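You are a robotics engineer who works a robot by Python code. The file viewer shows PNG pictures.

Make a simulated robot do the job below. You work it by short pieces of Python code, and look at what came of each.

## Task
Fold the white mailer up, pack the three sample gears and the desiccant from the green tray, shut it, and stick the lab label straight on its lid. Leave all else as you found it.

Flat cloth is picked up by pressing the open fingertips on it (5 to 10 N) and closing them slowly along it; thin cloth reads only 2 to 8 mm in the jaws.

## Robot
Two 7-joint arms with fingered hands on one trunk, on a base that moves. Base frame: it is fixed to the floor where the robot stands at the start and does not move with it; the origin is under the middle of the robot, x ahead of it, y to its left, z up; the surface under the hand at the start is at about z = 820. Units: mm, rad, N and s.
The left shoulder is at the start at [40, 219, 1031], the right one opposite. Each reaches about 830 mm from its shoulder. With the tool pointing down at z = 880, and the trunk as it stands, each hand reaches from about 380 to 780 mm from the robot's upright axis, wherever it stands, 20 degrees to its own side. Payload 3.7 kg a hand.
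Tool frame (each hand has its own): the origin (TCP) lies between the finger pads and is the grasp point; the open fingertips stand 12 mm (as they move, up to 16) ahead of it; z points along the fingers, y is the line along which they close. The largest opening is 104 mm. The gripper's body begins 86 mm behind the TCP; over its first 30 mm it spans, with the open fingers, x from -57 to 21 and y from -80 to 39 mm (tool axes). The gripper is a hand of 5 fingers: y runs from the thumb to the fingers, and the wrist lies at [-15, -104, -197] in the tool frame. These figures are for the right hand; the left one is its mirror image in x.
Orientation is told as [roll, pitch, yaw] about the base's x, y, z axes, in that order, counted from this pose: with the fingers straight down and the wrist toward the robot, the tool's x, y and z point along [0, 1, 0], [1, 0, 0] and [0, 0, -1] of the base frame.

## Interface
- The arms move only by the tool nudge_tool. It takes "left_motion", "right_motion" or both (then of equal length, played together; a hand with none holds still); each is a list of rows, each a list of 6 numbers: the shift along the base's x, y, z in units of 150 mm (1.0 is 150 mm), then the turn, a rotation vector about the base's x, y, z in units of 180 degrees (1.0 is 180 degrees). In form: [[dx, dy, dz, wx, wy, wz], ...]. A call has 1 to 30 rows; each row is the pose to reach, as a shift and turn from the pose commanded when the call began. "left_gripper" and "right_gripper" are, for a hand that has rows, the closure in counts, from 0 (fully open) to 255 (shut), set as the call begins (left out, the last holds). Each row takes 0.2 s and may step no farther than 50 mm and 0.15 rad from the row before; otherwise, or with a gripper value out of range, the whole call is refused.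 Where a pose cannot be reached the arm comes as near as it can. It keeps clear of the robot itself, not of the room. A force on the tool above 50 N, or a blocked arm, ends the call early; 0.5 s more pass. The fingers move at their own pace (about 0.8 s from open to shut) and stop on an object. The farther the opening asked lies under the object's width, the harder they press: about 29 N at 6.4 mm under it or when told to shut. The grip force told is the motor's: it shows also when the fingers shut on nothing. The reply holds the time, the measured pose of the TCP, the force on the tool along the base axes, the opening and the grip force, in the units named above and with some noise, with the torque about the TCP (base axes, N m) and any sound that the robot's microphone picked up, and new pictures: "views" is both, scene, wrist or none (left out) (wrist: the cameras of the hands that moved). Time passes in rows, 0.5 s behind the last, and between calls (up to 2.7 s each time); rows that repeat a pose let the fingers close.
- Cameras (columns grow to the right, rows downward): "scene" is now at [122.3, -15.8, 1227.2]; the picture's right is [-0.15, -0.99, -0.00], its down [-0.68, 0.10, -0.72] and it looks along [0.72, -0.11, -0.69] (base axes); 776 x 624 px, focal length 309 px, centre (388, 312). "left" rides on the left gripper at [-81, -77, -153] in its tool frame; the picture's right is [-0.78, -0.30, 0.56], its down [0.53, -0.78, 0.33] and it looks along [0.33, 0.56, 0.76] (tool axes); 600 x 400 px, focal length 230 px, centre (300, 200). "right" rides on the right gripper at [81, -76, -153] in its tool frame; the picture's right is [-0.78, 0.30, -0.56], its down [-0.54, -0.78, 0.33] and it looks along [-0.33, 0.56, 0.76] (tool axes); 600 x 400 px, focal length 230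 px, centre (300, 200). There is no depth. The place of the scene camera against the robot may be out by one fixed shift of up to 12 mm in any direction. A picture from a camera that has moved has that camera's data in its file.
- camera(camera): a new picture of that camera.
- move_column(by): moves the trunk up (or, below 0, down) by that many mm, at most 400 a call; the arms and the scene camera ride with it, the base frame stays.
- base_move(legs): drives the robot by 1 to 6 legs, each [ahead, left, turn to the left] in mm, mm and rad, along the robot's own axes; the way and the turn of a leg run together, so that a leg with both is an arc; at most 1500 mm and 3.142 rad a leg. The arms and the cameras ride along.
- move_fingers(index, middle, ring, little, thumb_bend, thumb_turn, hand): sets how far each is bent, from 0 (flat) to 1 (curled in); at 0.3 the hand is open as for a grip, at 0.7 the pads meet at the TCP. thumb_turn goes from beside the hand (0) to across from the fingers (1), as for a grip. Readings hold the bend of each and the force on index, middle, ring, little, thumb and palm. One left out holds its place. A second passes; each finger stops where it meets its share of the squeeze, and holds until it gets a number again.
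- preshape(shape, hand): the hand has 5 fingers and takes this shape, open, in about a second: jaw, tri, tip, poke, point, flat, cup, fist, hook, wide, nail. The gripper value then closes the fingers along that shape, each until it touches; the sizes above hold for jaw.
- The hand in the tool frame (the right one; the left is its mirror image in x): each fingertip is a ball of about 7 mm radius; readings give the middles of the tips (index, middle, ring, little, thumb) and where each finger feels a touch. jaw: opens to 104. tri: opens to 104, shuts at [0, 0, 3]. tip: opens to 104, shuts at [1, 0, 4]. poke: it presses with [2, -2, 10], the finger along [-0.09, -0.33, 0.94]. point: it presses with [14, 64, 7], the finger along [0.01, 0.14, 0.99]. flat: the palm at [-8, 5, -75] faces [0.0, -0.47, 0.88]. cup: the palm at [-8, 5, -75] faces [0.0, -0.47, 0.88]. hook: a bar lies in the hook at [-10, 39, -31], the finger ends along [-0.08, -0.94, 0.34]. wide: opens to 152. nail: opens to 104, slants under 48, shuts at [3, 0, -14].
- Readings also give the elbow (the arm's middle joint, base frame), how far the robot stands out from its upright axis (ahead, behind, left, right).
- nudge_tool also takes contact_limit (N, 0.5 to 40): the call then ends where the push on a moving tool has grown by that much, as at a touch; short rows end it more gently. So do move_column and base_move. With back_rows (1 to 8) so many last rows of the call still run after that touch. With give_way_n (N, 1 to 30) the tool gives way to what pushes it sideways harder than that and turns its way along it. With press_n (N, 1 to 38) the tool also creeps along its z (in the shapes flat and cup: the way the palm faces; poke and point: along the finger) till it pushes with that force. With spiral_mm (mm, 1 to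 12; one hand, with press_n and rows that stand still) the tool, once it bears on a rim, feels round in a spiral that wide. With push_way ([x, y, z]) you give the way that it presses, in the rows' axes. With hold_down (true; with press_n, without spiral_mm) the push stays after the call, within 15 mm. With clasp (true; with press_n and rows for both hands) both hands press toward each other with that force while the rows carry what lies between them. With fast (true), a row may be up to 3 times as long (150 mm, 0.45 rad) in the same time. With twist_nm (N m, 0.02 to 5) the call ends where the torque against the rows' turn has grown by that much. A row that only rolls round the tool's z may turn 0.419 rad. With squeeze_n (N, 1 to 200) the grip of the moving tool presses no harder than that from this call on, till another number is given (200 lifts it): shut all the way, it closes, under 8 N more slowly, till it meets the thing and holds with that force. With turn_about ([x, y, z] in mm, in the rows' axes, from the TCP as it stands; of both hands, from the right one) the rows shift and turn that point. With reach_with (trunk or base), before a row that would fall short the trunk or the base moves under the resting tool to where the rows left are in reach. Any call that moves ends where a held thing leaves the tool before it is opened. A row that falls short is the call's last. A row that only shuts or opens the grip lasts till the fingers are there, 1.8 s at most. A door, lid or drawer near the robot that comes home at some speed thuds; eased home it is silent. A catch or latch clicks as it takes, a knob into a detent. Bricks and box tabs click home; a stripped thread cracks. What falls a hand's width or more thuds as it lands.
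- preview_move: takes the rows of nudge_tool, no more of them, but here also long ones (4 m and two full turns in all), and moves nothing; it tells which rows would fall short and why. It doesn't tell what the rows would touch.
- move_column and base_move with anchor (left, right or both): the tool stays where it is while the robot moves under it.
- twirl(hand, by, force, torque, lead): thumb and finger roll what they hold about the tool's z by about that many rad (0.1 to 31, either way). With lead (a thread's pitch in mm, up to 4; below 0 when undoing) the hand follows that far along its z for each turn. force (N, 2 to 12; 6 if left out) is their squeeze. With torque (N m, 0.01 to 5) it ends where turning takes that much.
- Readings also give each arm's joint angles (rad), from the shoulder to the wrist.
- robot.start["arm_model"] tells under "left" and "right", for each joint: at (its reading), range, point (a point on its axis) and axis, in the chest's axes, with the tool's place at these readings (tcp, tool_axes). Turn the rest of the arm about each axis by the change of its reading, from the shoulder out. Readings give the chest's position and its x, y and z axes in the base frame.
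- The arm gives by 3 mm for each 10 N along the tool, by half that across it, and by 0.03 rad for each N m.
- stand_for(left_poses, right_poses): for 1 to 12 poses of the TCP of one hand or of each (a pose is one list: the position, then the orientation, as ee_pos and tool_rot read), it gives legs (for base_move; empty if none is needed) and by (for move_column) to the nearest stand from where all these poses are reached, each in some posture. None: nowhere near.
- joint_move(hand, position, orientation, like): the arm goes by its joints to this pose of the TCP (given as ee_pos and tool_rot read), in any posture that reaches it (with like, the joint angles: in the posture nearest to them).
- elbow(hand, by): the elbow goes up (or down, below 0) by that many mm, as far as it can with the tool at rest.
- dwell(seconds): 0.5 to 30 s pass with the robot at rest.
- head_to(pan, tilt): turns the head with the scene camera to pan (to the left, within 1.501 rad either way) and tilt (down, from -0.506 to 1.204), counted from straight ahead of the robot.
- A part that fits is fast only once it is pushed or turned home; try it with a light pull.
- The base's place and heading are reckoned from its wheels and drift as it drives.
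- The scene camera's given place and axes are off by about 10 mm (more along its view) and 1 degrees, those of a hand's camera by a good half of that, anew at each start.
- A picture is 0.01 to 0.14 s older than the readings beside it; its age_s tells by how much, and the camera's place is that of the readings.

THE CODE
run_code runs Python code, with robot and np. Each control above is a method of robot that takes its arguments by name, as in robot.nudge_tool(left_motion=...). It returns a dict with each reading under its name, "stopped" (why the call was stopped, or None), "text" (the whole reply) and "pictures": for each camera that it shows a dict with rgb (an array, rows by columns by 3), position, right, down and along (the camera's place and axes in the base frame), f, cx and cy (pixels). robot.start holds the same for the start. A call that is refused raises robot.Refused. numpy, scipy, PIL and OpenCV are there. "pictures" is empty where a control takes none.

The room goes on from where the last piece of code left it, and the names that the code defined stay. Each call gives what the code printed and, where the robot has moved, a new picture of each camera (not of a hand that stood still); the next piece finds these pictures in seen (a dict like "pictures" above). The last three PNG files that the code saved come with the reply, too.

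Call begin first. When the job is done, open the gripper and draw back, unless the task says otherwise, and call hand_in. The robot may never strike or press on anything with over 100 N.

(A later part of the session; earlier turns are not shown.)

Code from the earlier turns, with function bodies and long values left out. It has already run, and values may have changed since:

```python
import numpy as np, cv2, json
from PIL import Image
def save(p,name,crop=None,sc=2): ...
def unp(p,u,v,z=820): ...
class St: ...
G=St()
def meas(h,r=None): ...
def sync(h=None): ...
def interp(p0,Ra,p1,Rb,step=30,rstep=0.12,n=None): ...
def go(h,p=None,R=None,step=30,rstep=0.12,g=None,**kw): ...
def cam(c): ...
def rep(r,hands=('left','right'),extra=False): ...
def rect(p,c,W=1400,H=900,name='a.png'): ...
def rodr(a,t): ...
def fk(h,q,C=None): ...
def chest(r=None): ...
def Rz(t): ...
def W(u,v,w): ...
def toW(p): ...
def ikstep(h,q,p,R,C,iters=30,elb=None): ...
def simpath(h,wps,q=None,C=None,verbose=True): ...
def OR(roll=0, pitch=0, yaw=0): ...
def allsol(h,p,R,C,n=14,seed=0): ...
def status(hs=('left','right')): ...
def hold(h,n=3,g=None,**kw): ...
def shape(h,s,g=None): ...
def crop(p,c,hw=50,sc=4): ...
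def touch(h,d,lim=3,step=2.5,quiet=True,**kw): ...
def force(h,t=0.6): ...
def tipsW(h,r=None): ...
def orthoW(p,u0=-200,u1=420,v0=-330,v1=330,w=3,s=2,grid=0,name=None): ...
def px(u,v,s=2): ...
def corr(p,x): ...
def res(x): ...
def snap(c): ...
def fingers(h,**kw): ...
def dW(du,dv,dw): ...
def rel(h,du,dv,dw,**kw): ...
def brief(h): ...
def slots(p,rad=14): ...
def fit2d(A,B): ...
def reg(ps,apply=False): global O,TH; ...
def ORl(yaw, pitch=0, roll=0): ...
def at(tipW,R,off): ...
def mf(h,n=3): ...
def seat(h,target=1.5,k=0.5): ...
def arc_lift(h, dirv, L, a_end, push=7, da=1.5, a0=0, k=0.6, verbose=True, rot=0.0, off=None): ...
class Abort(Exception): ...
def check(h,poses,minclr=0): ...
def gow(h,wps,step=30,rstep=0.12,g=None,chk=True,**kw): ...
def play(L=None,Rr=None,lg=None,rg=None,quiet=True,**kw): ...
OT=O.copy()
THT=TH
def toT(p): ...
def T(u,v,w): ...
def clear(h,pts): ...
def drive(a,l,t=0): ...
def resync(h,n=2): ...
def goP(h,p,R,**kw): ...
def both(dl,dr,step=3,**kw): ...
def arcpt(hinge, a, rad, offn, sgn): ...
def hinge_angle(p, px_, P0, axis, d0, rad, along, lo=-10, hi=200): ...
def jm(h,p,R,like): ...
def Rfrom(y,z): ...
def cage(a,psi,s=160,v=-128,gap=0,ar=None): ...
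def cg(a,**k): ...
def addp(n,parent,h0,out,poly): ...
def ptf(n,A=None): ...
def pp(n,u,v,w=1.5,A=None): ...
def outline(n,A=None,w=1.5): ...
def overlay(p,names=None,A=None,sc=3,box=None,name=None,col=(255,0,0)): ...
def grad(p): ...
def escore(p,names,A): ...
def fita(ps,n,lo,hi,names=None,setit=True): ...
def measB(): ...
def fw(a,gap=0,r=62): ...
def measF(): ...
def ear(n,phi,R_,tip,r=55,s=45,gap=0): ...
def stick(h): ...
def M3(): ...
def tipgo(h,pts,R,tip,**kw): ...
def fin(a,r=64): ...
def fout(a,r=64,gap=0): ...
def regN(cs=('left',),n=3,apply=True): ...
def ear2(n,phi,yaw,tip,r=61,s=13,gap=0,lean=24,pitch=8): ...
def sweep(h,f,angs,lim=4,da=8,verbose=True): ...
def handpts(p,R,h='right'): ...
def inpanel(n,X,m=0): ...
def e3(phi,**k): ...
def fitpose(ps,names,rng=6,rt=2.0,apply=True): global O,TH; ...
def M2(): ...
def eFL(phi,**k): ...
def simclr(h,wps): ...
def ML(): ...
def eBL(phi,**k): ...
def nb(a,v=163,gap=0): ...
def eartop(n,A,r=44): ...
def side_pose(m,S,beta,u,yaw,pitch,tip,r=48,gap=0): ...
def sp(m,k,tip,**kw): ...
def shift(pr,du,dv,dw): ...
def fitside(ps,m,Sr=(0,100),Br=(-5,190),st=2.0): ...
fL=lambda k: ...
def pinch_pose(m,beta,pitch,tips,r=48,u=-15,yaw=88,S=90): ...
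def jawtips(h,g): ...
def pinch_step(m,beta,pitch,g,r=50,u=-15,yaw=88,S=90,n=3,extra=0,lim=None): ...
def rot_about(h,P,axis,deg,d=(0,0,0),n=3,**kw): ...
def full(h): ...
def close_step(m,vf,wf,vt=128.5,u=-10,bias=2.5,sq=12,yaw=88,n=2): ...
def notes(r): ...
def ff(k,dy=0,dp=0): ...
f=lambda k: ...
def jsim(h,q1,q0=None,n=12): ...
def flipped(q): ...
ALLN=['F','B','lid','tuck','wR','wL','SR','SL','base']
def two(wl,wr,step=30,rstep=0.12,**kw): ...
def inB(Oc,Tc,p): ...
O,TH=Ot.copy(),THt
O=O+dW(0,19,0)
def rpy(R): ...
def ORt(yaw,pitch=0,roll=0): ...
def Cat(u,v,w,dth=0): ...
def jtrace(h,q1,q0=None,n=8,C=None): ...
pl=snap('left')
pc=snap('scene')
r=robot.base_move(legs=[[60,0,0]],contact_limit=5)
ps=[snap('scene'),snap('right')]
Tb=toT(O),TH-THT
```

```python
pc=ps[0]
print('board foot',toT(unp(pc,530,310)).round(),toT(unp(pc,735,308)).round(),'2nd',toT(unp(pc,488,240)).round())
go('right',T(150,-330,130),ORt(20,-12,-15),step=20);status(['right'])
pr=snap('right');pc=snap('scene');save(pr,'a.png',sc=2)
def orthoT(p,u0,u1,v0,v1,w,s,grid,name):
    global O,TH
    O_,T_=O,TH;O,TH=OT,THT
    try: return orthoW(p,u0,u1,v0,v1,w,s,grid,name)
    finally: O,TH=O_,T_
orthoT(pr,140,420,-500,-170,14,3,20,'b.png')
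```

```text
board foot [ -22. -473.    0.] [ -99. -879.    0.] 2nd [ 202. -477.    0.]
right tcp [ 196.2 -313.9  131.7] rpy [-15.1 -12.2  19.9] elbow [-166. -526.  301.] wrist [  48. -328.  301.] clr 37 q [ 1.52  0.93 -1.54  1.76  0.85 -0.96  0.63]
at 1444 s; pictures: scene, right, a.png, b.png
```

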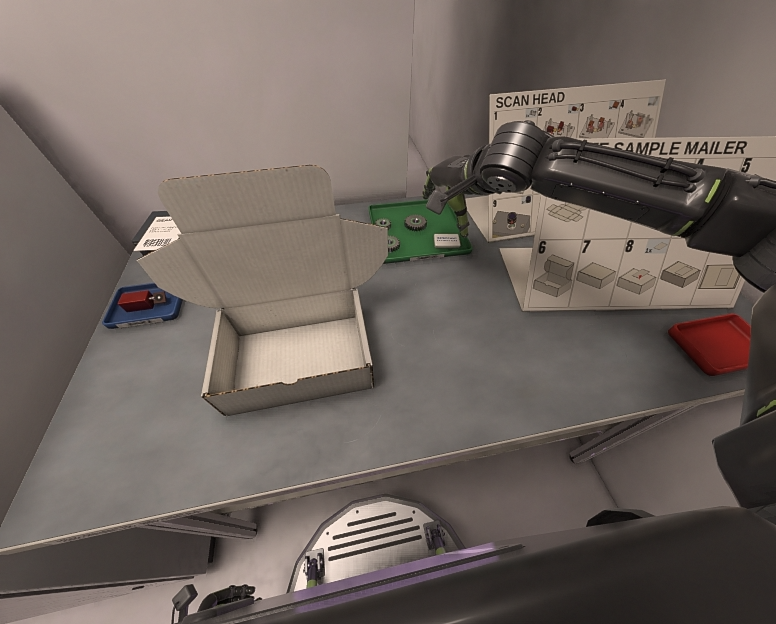

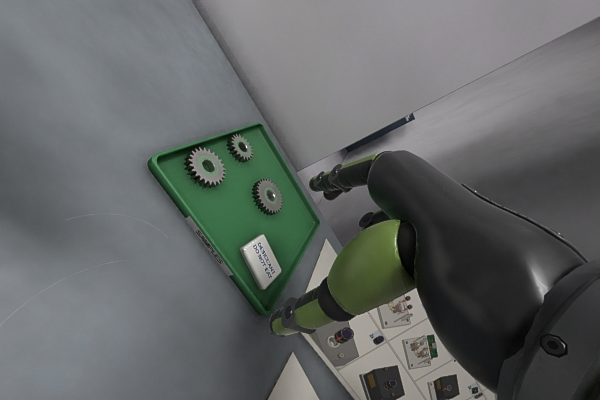

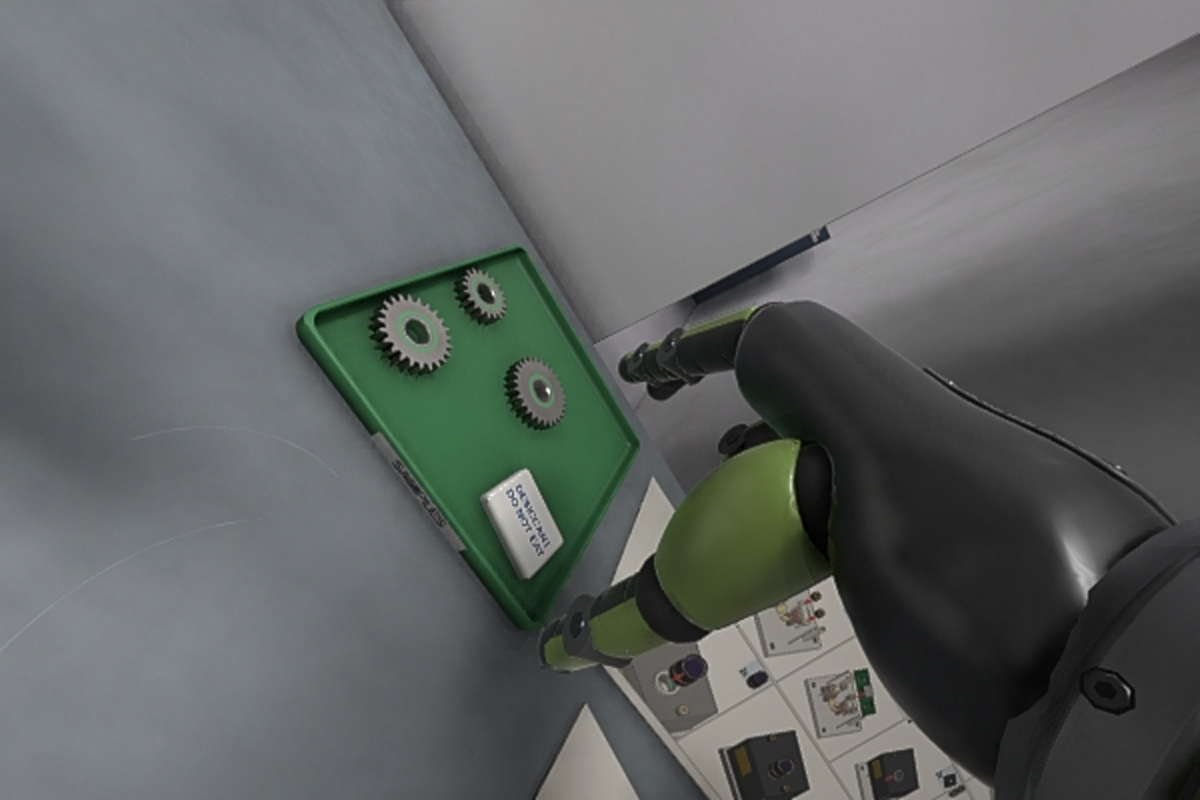

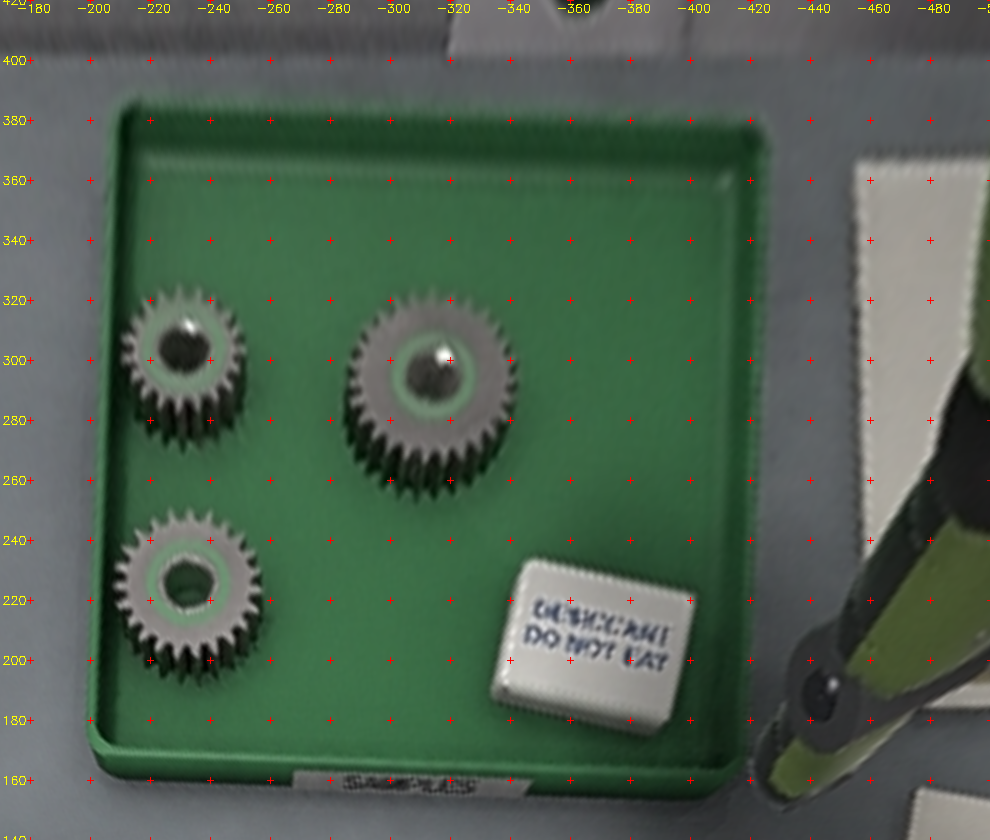

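```python
wp=[(T(275,-330,105),ORt(20,-8,-20))]
simclr('right',wp)
gow('right',wp,step=20);status(['right'])
pr2=snap('right');save(pr2,'a.png',sc=2)
a=orthoT(pr,140,420,-450,-170,14,3,20,None);b=orthoT(pr2,140,420,-450,-170,14,3,20,None)
Image.fromarray(np.hstack([a,b])).save('b.png');print(toT(pr['position']),toT(pr2['position']))
```

```text
err 0 clr 16 q=[ 1.51  0.52 -1.57  1.01  1.02 -0.81  0.27] elbow=[ -86. -425.  295.] wrist=[ 182. -308.  279.] [('wR', 120), ('lid', 160)]
right tcp [ 321.9 -312.3  107.1] rpy [-19.8  -7.8  19.9] elbow [ -87. -429.  295.] wrist [ 180. -308.  283.] clr 25 q [ 1.5   0.53 -1.54  1.03  1.   -0.83  0.26]
[  15.8  -253.21  233.46] [ 145.01 -240.98  204.3 ]
at 1448 s; pictures: scene, right, a.png, b.png
```

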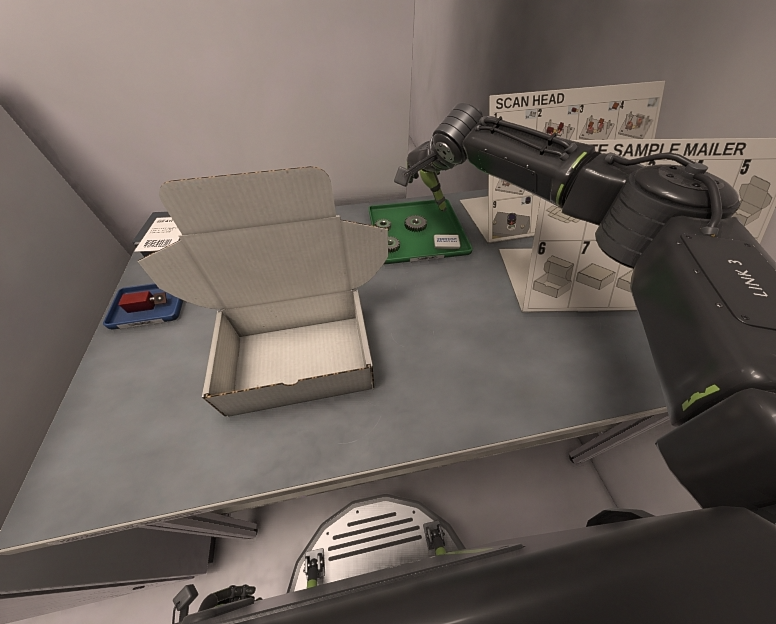

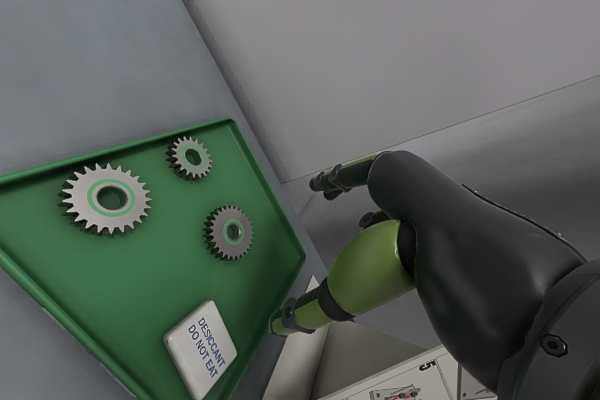

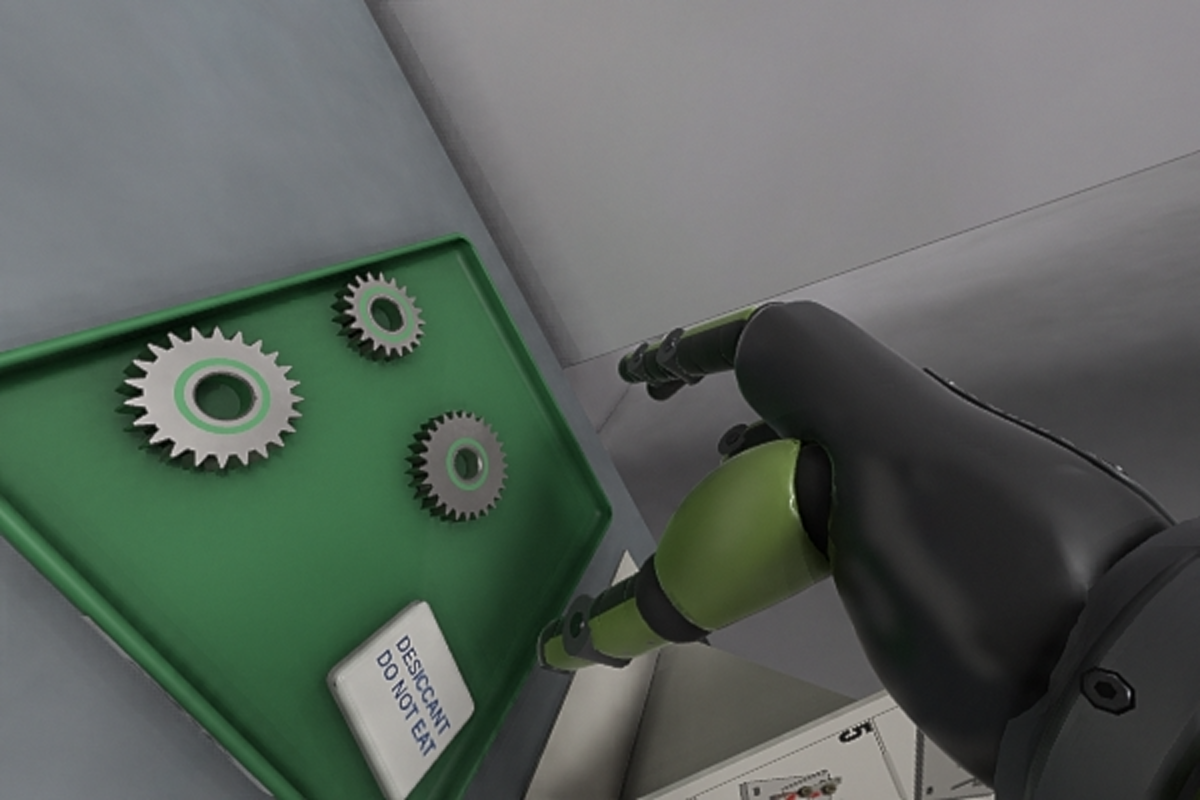

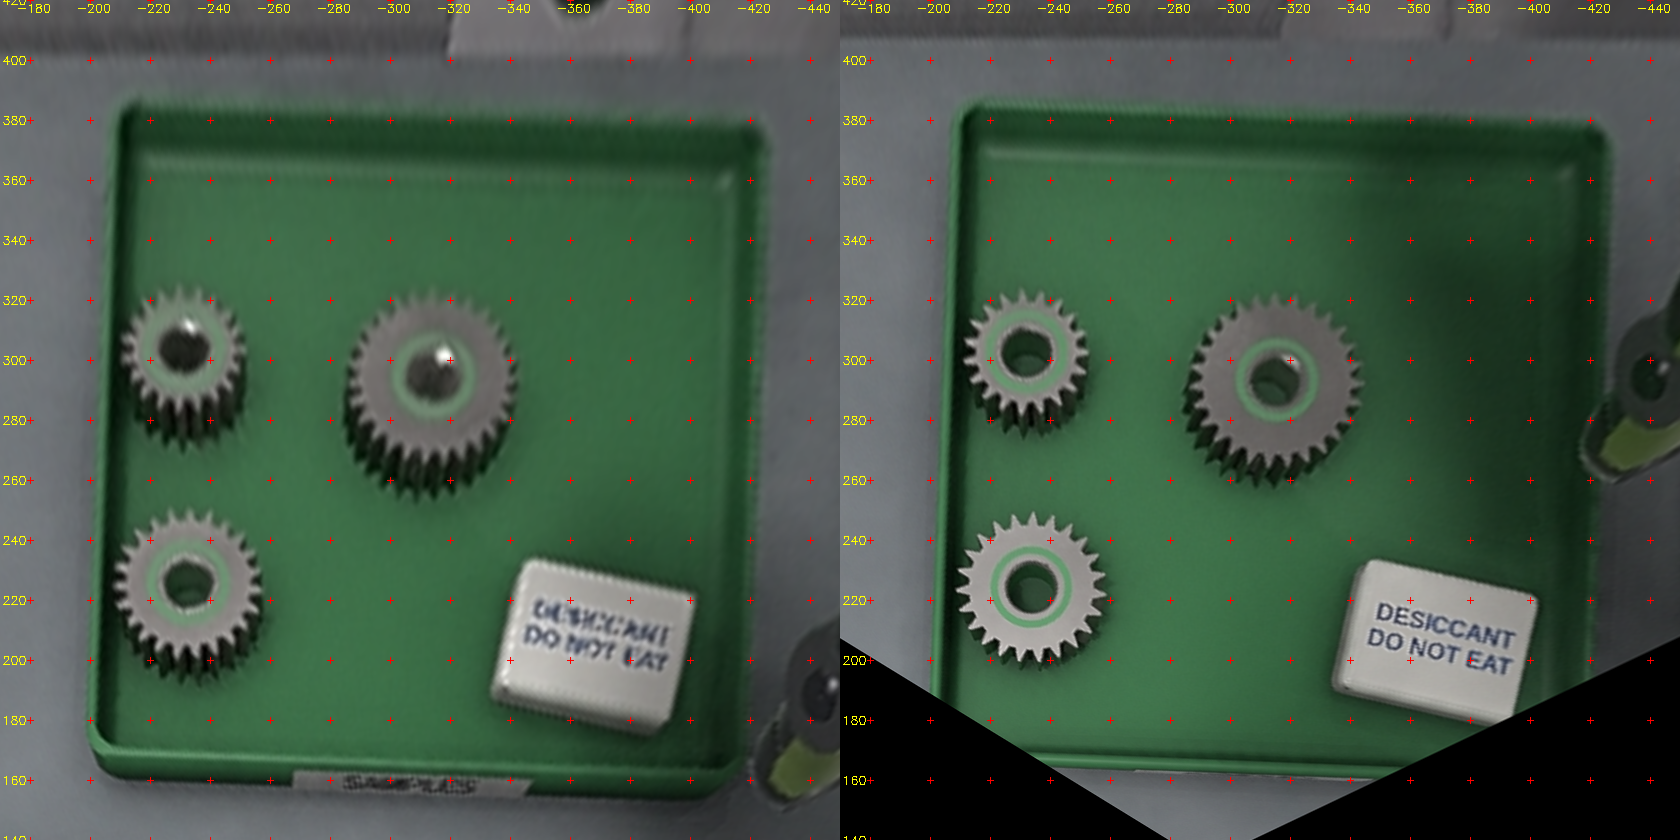

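```python
GM=(223.8,-233.8);GS=(301,-232);GL=(291.8,-316.3);DS=(207,-369.5)
def simT(h,wps,C=None,q=None):
    C=C or chest();q=np.array(G.r[h+'_joint angles']) if q is None else q;p,R=fk(h,q,C)[:2]
    for w in wps:
        worst=0;cl=1e9;pm=1e9;am=1e9
        for a,b in interp(p,R,np.array(w[0],float),w[1],30,0.12):
            q,e1,e2_,pts=ikstep(h,q,a,b,C);worst=max(worst,e1+100*e2_);cl=min(cl,clear(h,pts))
            X=handpts(a,b,h);pm=min(pm,min(inpanel(n,X).min() for n in('wL','wR','lid','tuck')))
            Y=toW(np.array([pts[3]+(pts[5]-pts[3])*t for t in np.linspace(0,1,8)]));am=min(am,min(inpanel(n,Y).min() for n in('wL','wR','lid','tuck'))-50)
        p,R=w
        print(' err %.0f clr %.0f hand-lid %.0f arm-lid %.0f q=%s elbow=%s wrist=%s'%(worst,cl,pm,am,q,toT(pts[3]).round(),toT(pts[5]).round()))
    return q
def route_pick(P,yaw):return [(T(min(P[0],270),-310,110),ORt(yaw,-5)),(T(*P,60),ORt(yaw,-2)),(T(*P,16),ORt(yaw))]
for dz in (0,-70):
  C=chest();C=(C[0]+[0,0,dz],C[1]);print('dz',dz)
  for P,yaw in((GL,10),(GS,0),(GM,0),(DS,-12)):
    print(P);simT('right',route_pick(P,yaw),C)
print('place')
simT('right',[(T(150,-310,130),ORt(10)),(T(-70,-290,130),ORt(15)),(W(-15,-60,130),ORl(15)),(W(0,12,130),ORl(10)),(W(8,12,15),ORl(10)),(W(8,68,15),ORl(10)),(W(-35,42,15),ORl(80)),(W(-15,-45,15),ORl(80))])
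```

```text
dz 0
(291.8, -316.3)
 err 0 clr 25 hand-lid 126 arm-lid 138 q=[ 1.48  0.48 -1.42  0.85  1.27 -0.89  0.24] elbow=[-128. -431.  290.] wrist=[ 153. -346.  297.]
 err 0 clr 35 hand-lid 162 arm-lid 127 q=[ 1.43  0.26 -1.36  0.39  1.41 -0.83 -0.08] elbow=[-108. -364.  274.] wrist=[ 185. -350.  253.]
 err 6 clr 73 hand-lid 175 arm-lid 104 q=[ 1.38  0.17 -1.33  0.2   1.45 -0.78 -0.21] elbow=[-106. -336.  259.] wrist=[ 184. -348.  213.]
(301, -232)
 err 0 clr 27 hand-lid 127 arm-lid 134 q=[ 1.49  0.47 -1.45  0.91  1.11 -0.94  0.54] elbow=[-126. -428.  292.] wrist=[ 149. -325.  297.]
 err 0 clr 50 hand-lid 163 arm-lid 48 q=[ 1.46 -0.03 -1.38  0.14  1.23 -0.82  0.22] elbow=[-101. -274.  282.] wrist=[ 189. -247.  253.]
 err 11 clr 150 hand-lid 171 arm-lid 31 q=[ 1.39 -0.   -1.41  0.19  1.22 -0.77  0.26] elbow=[-104. -282.  259.] wrist=[ 184. -248.  213.]
(223.8, -233.8)
 err 0 clr 21 hand-lid 116 arm-lid 128 q=[ 1.48  0.63 -1.46  1.24  1.02 -1.01  0.73] elbow=[-151. -473.  291.] wrist=[ 103. -325.  297.]
 err 0 clr 27 hand-lid 107 arm-lid 58 q=[ 1.42  0.44 -1.5   1.14  0.96 -1.02  0.85] elbow=[-125. -420.  271.] wrist=[ 113. -249.  253.]
 err 0 clr 57 hand-lid 103 arm-lid 45 q=[ 1.36  0.4  -1.52  1.05  0.96 -0.96  0.82] elbow=[-124. -408.  252.] wrist=[ 119. -249.  213.]
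(207, -369.5)
 err 0 clr 25 hand-lid 113 arm-lid 103 q=[ 1.48  0.63 -1.47  1.35  0.88 -1.17  1.03] elbow=[-151. -474.  291.] wrist=[  85. -299.  297.]
 err 0 clr -1 hand-lid 119 arm-lid 111 q=[ 1.4   0.71 -1.48  1.25  0.94 -1.04  0.9 ] elbow=[-167. -493.  273.] wrist=[  95. -361.  253.]
 err 0 clr -1 hand-lid 138 arm-lid 133 q=[ 1.34  0.67 -1.5   1.17  0.94 -0.98  0.89] elbow=[-163. -483.  255.] wrist=[ 102. -362.  213.]
dz -70
(291.8, -316.3)
 err 0 clr 21 hand-lid 124 arm-lid 119 q=[ 1.6   0.47 -1.39  0.83  1.32 -1.01  0.21] elbow=[-125. -427.  254.] wrist=[ 153. -346.  297.]
 err 0 clr 34 hand-lid 162 arm-lid 126 q=[ 1.54  0.29 -1.36  0.45  1.4  -0.95 -0.03] elbow=[-107. -374.  239.] wrist=[ 185. -350.  253.]
 err 0 clr 64 hand-lid 175 arm-lid 103 q=[ 1.49  0.18 -1.33  0.23  1.44 -0.91 -0.18] elbow=[-102. -340.  224.] wrist=[ 191. -349.  213.]
(301, -232)
 err 0 clr 23 hand-lid 125 arm-lid 115 q=[ 1.6   0.46 -1.42  0.89  1.17 -1.05  0.48] elbow=[-124. -425.  256.] wrist=[ 149. -325.  297.]
 err 0 clr 49 hand-lid 163 arm-lid 47 q=[ 1.56  0.06 -1.41  0.32  1.22 -0.96  0.31] elbow=[ -99. -301.  244.] wrist=[ 190. -247.  253.]
 err 5 clr 146 hand-lid 171 arm-lid 29 q=[ 1.5   0.01 -1.4   0.22  1.24 -0.9   0.26] elbow=[-100. -286.  225.] wrist=[ 191. -247.  213.]
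(223.8, -233.8)
 err 0 clr 18 hand-lid 111 arm-lid 112 q=[ 1.6   0.62 -1.43  1.22  1.11 -1.12  0.66] elbow=[-148. -471.  253.] wrist=[ 103. -325.  297.]
 err 0 clr 25 hand-lid 107 arm-lid 56 q=[ 1.54  0.45 -1.48  1.16  1.04 -1.13  0.8 ] elbow=[-123. -423.  236.] wrist=[ 113. -249.  253.]
 err 0 clr 52 hand-lid 103 arm-lid 45 q=[ 1.48  0.43 -1.49  1.11  1.04 -1.08  0.79] elbow=[-122. -416.  217.] wrist=[ 119. -249.  213.]
(207, -369.5)
 err 0 clr 22 hand-lid 108 arm-lid 99 q=[ 1.6   0.62 -1.44  1.33  0.98 -1.27  0.96] elbow=[-149. -471.  255.] wrist=[  85. -299.  297.]
 err 0 clr -2 hand-lid 119 arm-lid 111 q=[ 1.52  0.71 -1.45  1.27  1.02 -1.16  0.84] elbow=[-165. -495.  233.] wrist=[  95. -361.  253.]
 err 0 clr -3 hand-lid 138 arm-lid 133 q=[ 1.46  0.69 -1.47  1.22  1.01 -1.1   0.84] elbow=[-163. -490.  216.] wrist=[ 102. -362.  213.]
place
 err 0 clr 19 hand-lid 95 arm-lid 133 q=[ 1.52  0.81 -1.45  1.53  1.18 -1.1   0.61] elbow=[-185. -518.  304.] wrist=[  50. -343.  327.]
 err 0 clr 34 hand-lid 71 arm-lid 147 q=[ 1.51  1.24 -1.44  2.43  1.08 -1.25  0.99] elbow=[-296. -595.  309.] wrist=[-167. -331.  327.]
 err 0 clr 60 hand-lid 38 arm-lid 151 q=[ 1.54  0.4  -1.49  2.2   0.95 -1.6   1.49] elbow=[-118. -409.  307.] wrist=[-161. -120.  327.]
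 err 0 clr 75 hand-lid 20 arm-lid 125 q=[ 1.55  0.14 -1.51  1.96  0.93 -1.66  1.58] elbow=[-100. -328.  309.] wrist=[-150.  -39.  327.]
 err 0 clr 108 hand-lid 14 arm-lid 111 q=[ 1.37  0.14 -1.71  1.88  0.68 -1.49  1.64] elbow=[-107. -328.  246.] wrist=[-142.  -39.  212.]
 err 0 clr 135 hand-lid 19 arm-lid 106 q=[ 1.36 -0.03 -1.7   1.7   0.69 -1.5   1.63] elbow=[-108. -273.  243.] wrist=[-142.   17.  212.]
 err 0 clr 84 hand-lid 19 arm-lid 72 q=[ 1.53  0.25 -1.86  1.81  1.29 -0.66  0.28] elbow=[-105. -362.  295.] wrist=[-88. -81. 212.]
 err 0 clr 60 hand-lid 31 arm-lid 52 q=[ 1.56  0.5  -1.9   1.9   1.44 -0.61  0.02] elbow=[-131. -439.  304.] wrist=[ -67. -168.  212.]
at 1448 s; pictures: none, as the robot has not moved
```

```python
go('right',T(255,-330,110),ORt(10,-5),step=20)
r=robot.base_move(legs=[[20,25,0]],contact_limit=5);G.r=r;notes(r);sync();print('chest',toT(chest()[0]),r['stopped'])
simT('right',[(T(*GL,60),ORt(5)),(T(*GL,16),ORt(5))])
gow('right',[(T(*GL,60),ORt(5))],step=15,g=72);resync('right')
print(G.r['right_width'],G.r['right_fingertips'],toT(meas('right')[0]))
pr=snap('right');save(pr,'a.png',sc=2)
orthoT(pr,160,360,-420,-190,15,4,20,'b.png')
```

```text
chest [-434.26  -56.3   313.4 ] None
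 err 0 clr 32 hand-lid 166 arm-lid 131 q=[ 1.42  0.41 -1.41  0.64  1.31 -0.89  0.17] elbow=[-101. -384.  274.] wrist=[ 189. -340.  257.]
 err 0 clr 55 hand-lid 181 arm-lid 116 q=[ 1.36  0.36 -1.4   0.55  1.32 -0.8   0.12] elbow=[-100. -372.  253.] wrist=[ 189. -340.  213.]
75.4 [[8.8, 42.5, 4.0], [-9.4, 43.2, 4.0], [-24.8, -7.8, -55.3], [-37.2, -7.6, -60.9], [0.5, -45.7, 2.7]] [ 292.07 -317.26   60.2 ]
at 1456 s; pictures: scene, right, left, a.png, b.png
```

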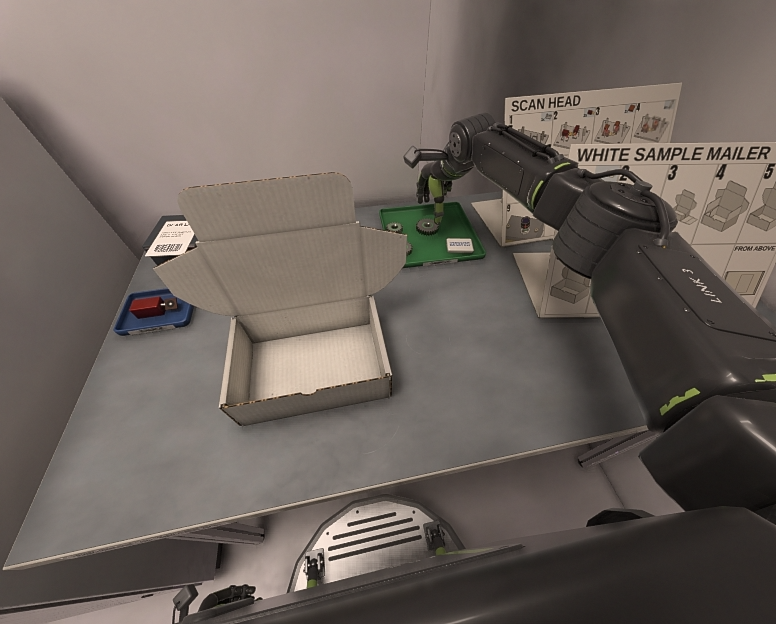

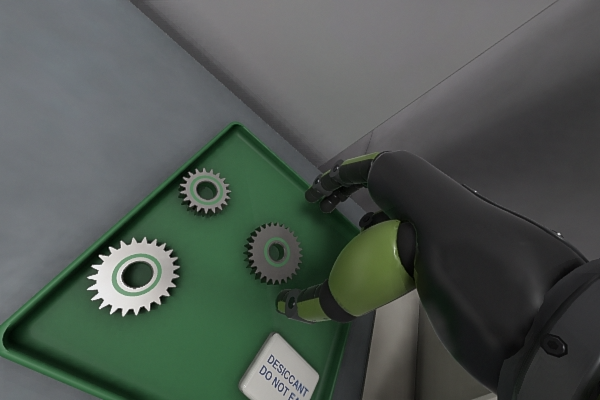

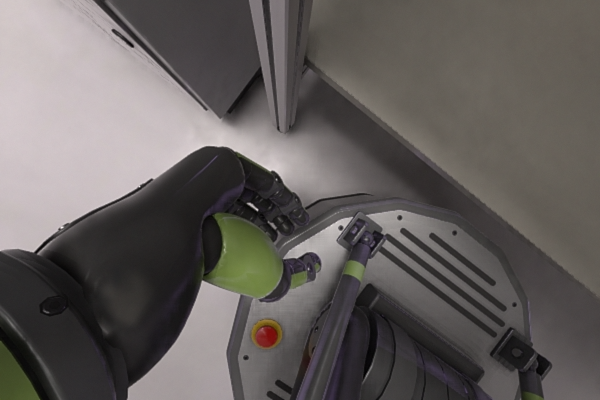

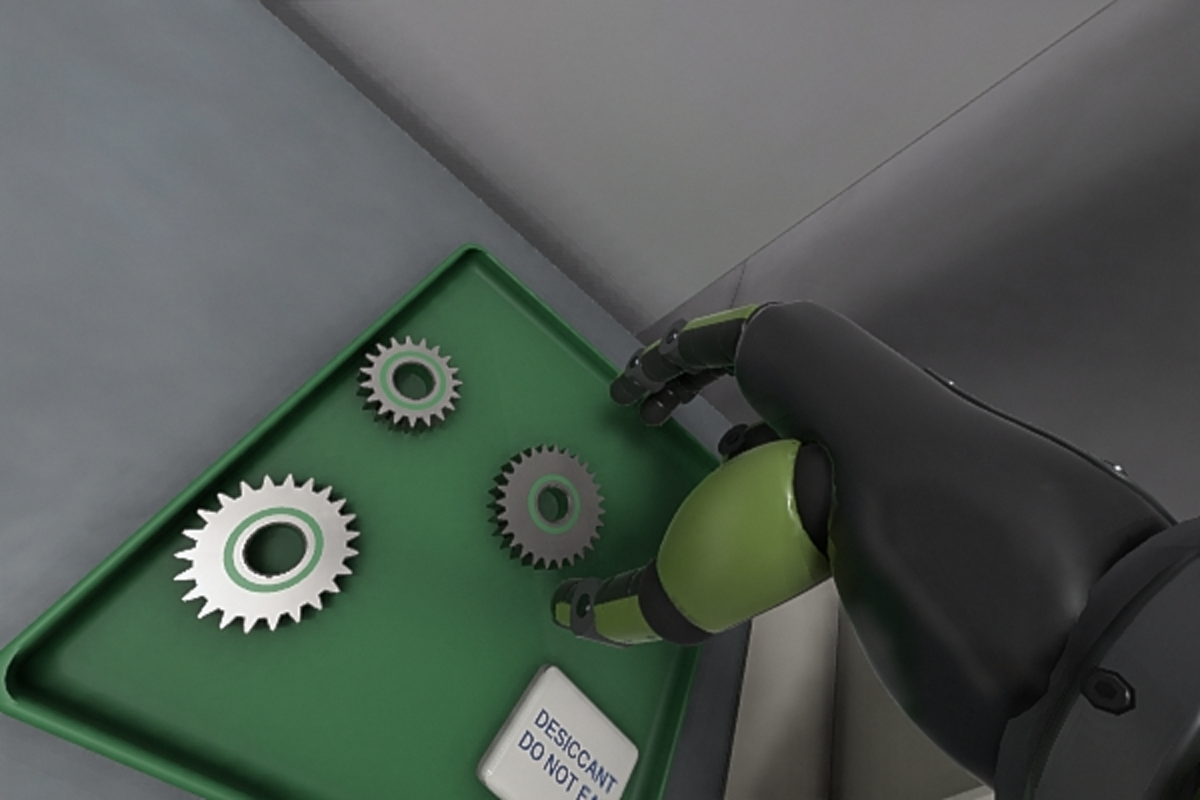

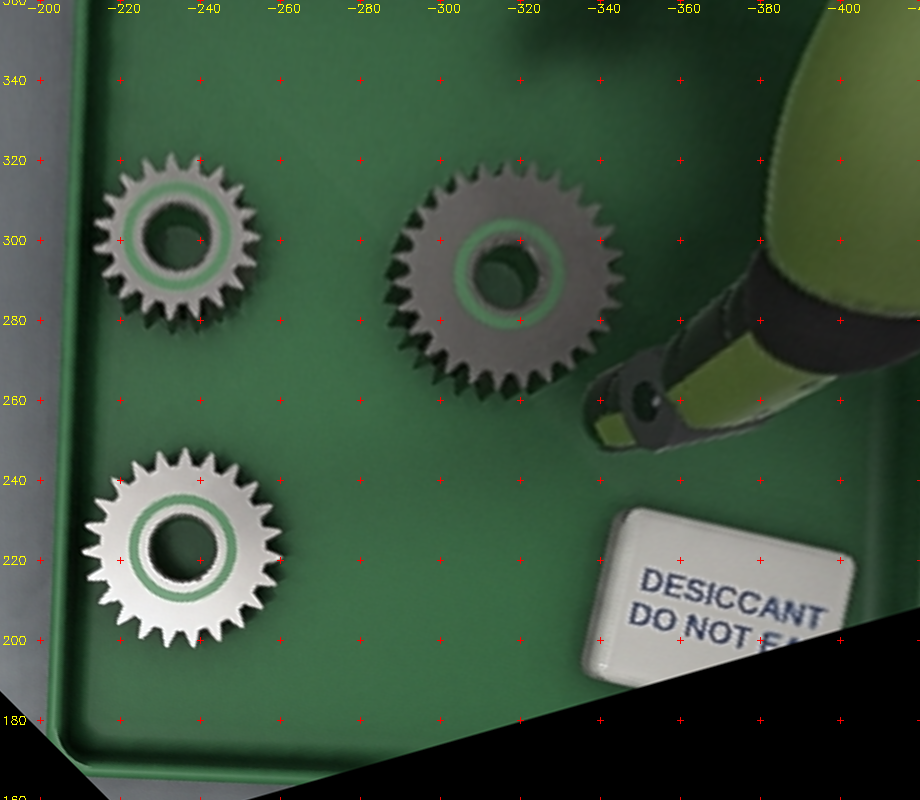

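```python
GL=(291.6,-317.2);GS=(301,-234.2);GM=(223,-235.7);DS=(206.5,-370.5)
h='right'
def tinfo():
    r=G.r;p,R=meas(h);t=r.get(h+'_touch') or []
    print('tcp',toT(p).round(1),'F',(np.array(r.get(h+'_mean force',r[h+'_ft_force']))@Rz(THT)).round(2),'ff',r[h+'_finger forces'],'w',r[h+'_width'],'grip',r[h+'_grip_force'],'touch',[(i,toT(p+R@np.array(a)).round(1).tolist()) for i,a in enumerate(t) if a is not None],r['stopped'])
gow(h,[(T(*GL,28),ORt(5))],step=8,contact_limit=3);tinfo()
gow(h,[(T(*GL,12),ORt(5))],step=1.5,contact_limit=2,chk=False);tinfo();mf(h);tinfo()
pr=snap('right');save(pr,'a.png',[150,100,450,350],4)
```

```text
tcp [ 290.7 -316.4   30.1] F [0.06 0.51 0.  ] ff [0.0, 0.0, 0.0, 0.1, 0.1, 0.0] w 75.4 grip 0.1 touch [] None
tcp [ 292.6 -315.5   15.9] F [-0.55 -0.65  1.1 ] ff [0.0, 1.3, 0.1, 0.1, 0.0, 0.0] w 75.4 grip 0.0 touch [(1, [337.7, -324.4, 4.3])] stopped in row 11 (right hand): the force on the tool changed by as much as was asked; the commanded pose now lies on the row's line, as far along as the tool got
tcp [ 292.6 -315.5   15.9] F [-0.21 -0.01  1.49] ff [0.0, 1.3, 0.0, 0.1, 0.0, 0.1] w 75.4 grip 0.0 touch [(1, [338.4, -323.4, 4.7])] None
at 1461 s; pictures: scene, right, a.png
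```

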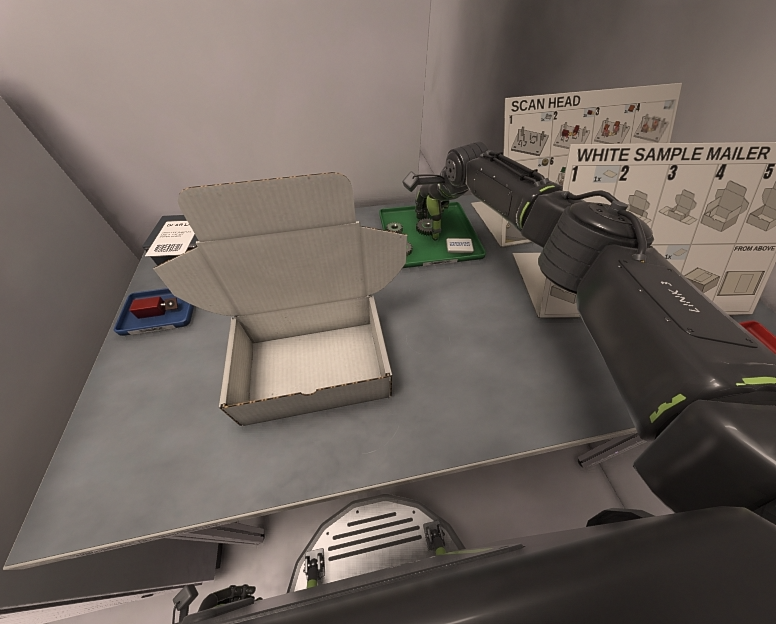

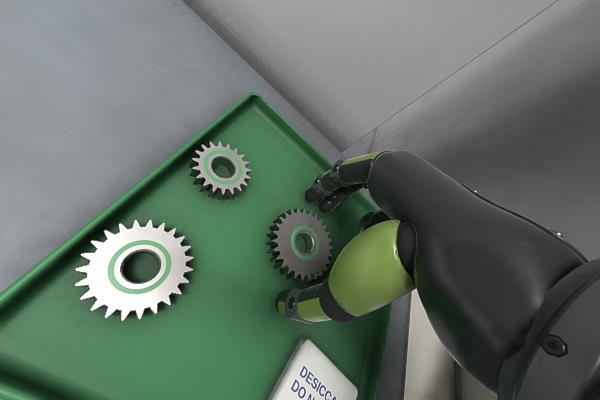

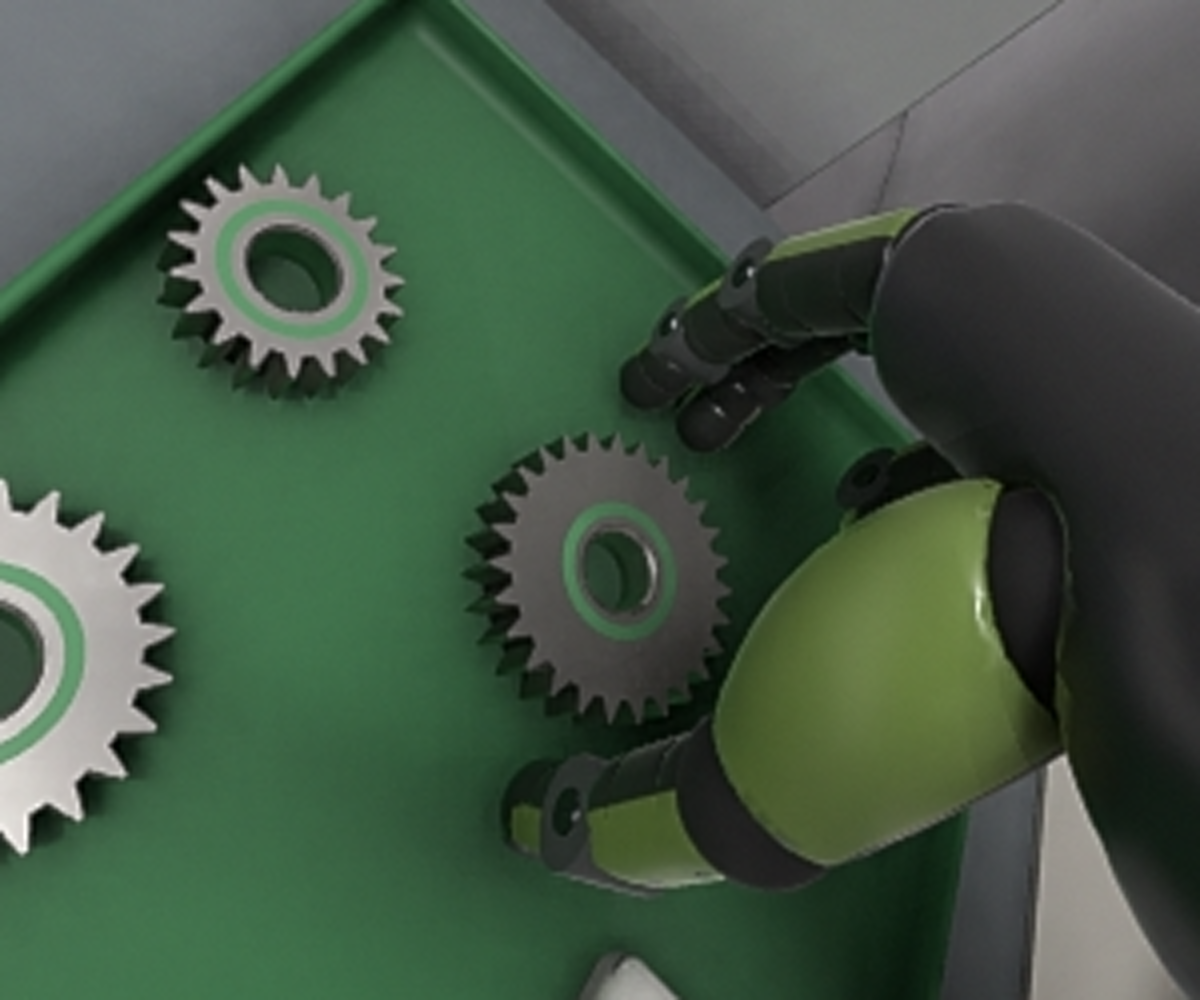

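```python
p_,R_=G.cmd[h]
play(Rr=[(p_+[0,0,0.5],ORt(5,-0.8))]);mf(h);tinfo()
hold(h,6,g=255,squeeze_n=15);mf(h);tinfo();print(G.r['right_fingertips'])
gow(h,[(G.cmd[h][0]+[0,0,25],None)],step=4);mf(h,5);tinfo()
pr=snap('right');save(pr,'a.png',[150,100,450,350],4)
```

```text
tcp [ 292.9 -316.    15.4] F [-0.04  0.23  0.48] ff [0.0, 0.5, 0.0, 0.0, 0.0, 0.0] w 76.0 grip 0.0 touch [(1, [339.6, -325.6, 3.7])] None
tcp [ 291.4 -316.5   16.6] F [ 0.02 -0.46  0.93] ff [8.5, 6.9, 0.0, 0.0, 16.5, 0.0] w 46.9 grip 15.0 touch [(0, [318.4, -305.6, 12.4]), (1, [316.0, -320.8, 13.0]), (4, [260.0, -318.2, 11.8])] None
[[8.9, 31.5, 3.6], [-8.7, 27.8, 3.8], [-24.9, -5.0, -65.2], [-36.7, -5.7, -69.8], [0.6, -33.9, 2.3]]
tcp [ 290.5 -316.1   41.4] F [-0.25 -0.1  -1.89] ff [8.9, 6.1, 0.1, 0.0, 15.2, 0.0] w 46.2 grip 14.8 touch [(0, [317.1, -304.5, 37.8]), (1, [315.0, -320.9, 37.7]), (4, [260.1, -317.8, 38.3])] None
at 1468 s; pictures: scene, right, a.png
```

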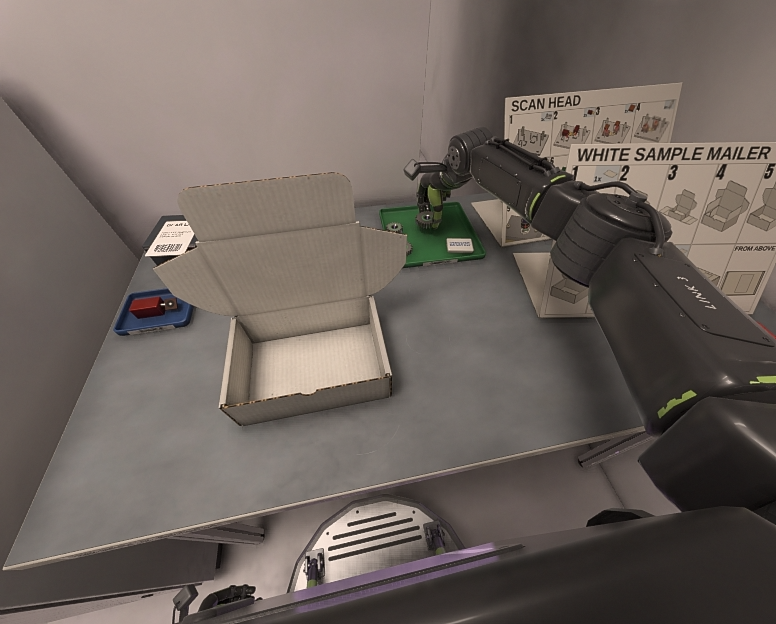

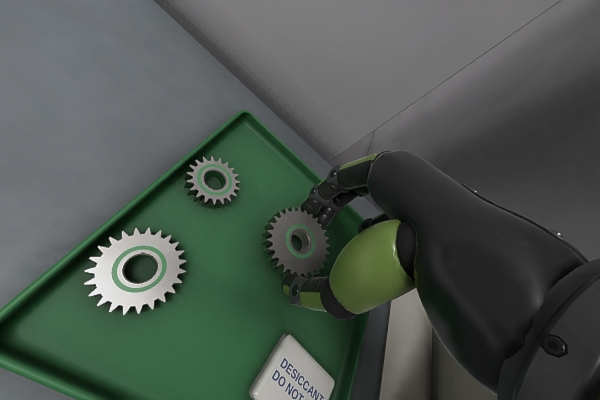

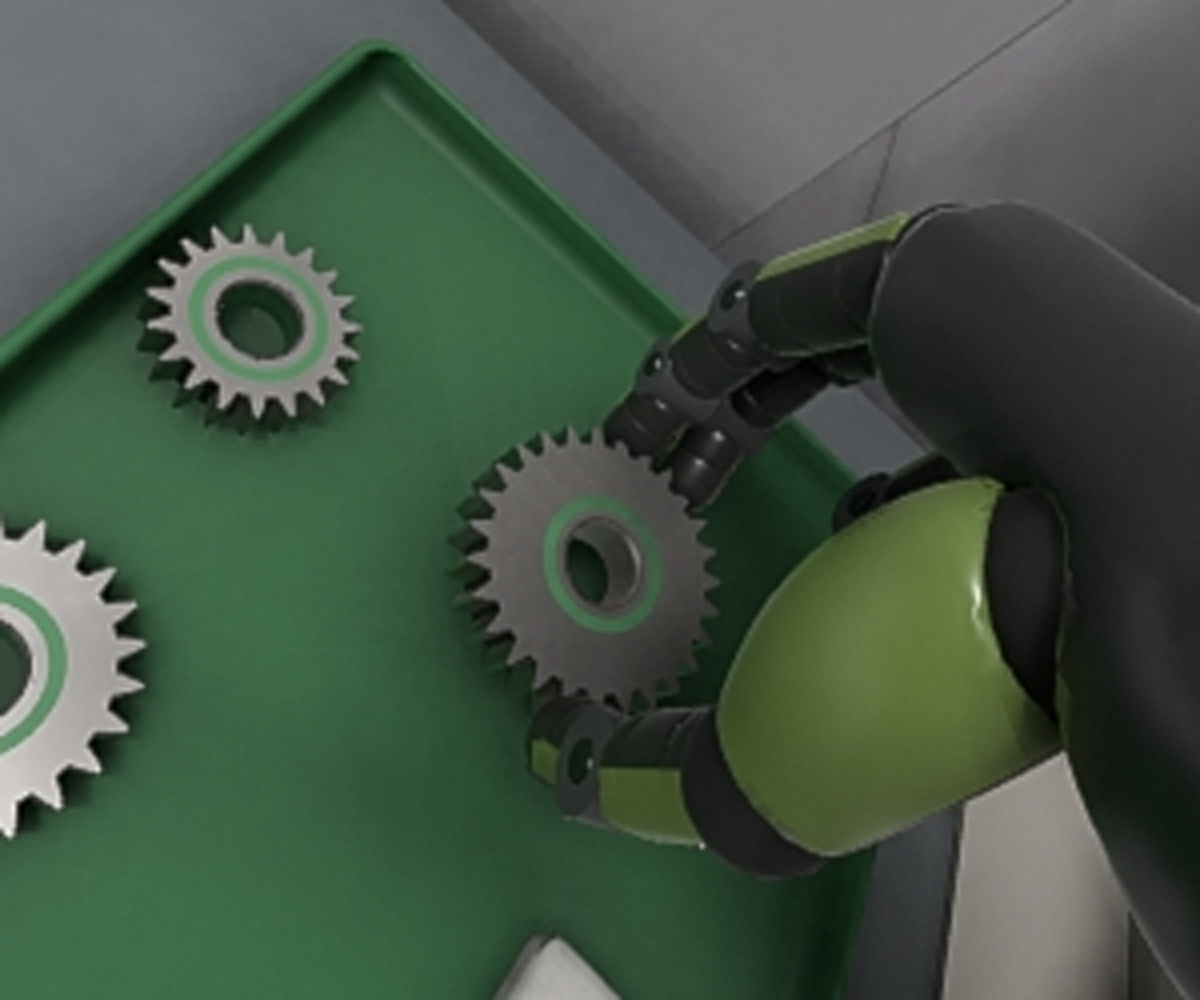

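```python
gow(h,[(T(270,-315,70),ORt(5)),(T(200,-310,110),ORt(10))],step=12);mf(h);tinfo()
ps=[snap('scene')]
fitpose(ps,ALLN,rng=4,rt=1);print(toT(O),np.degrees(TH-THT))
carry=[(T(100,-300,125),ORt(15)),(T(-50,-290,125),ORt(35)),(W(-20,-120,125),ORl(35)),(W(-10,0,125),ORl(20))]
q=simT(h,carry+[(W(0,10,60),ORl(10)),(W(8,10,15),ORl(10))])
```

```text
tcp [ 197.8 -310.   109.4] F [-0.23 -0.14 -1.77] ff [10.6, 6.3, 0.0, 0.1, 14.3, 0.0] w 45.1 grip 14.7 touch [(0, [223.8, -295.6, 105.9]), (1, [222.3, -311.6, 105.2]), (4, [170.0, -313.8, 107.2])] None
pose [0.25 0.   0.  ] gain 1.01
[-49.24 -17.49   0.  ] 0.2999999999999996
 err 0 clr 16 hand-lid 90 arm-lid 140 q=[ 1.46  1.02 -1.39  1.83  1.19 -1.12  0.6 ] elbow=[-215. -536.  292.] wrist=[   3. -341.  322.]
 err 0 clr 51 hand-lid 55 arm-lid 153 q=[ 1.43  1.38 -1.36  2.31  1.38 -1.03  0.37] elbow=[-318. -584.  301.] wrist=[-127. -362.  322.]
 err 0 clr 92 hand-lid 34 arm-lid 158 q=[ 1.47  0.84 -1.4   2.4   1.07 -1.3   0.97] elbow=[-173. -500.  288.] wrist=[-145. -210.  322.]
 err 0 clr 51 hand-lid 35 arm-lid 127 q=[ 1.5   0.3  -1.46  2.17  0.92 -1.62  1.45] elbow=[ -89. -353.  290.] wrist=[-152.  -68.  322.]
 err 0 clr 88 hand-lid 19 arm-lid 110 q=[ 1.39  0.22 -1.59  2.08  0.74 -1.65  1.63] elbow=[ -88. -328.  252.] wrist=[-149.  -41.  257.]
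 err 0 clr 103 hand-lid 19 arm-lid 101 q=[ 1.32  0.23 -1.68  2.02  0.64 -1.57  1.63] elbow=[ -94. -330.  229.] wrist=[-141.  -41.  212.]
at 1473 s; pictures: scene, right
```

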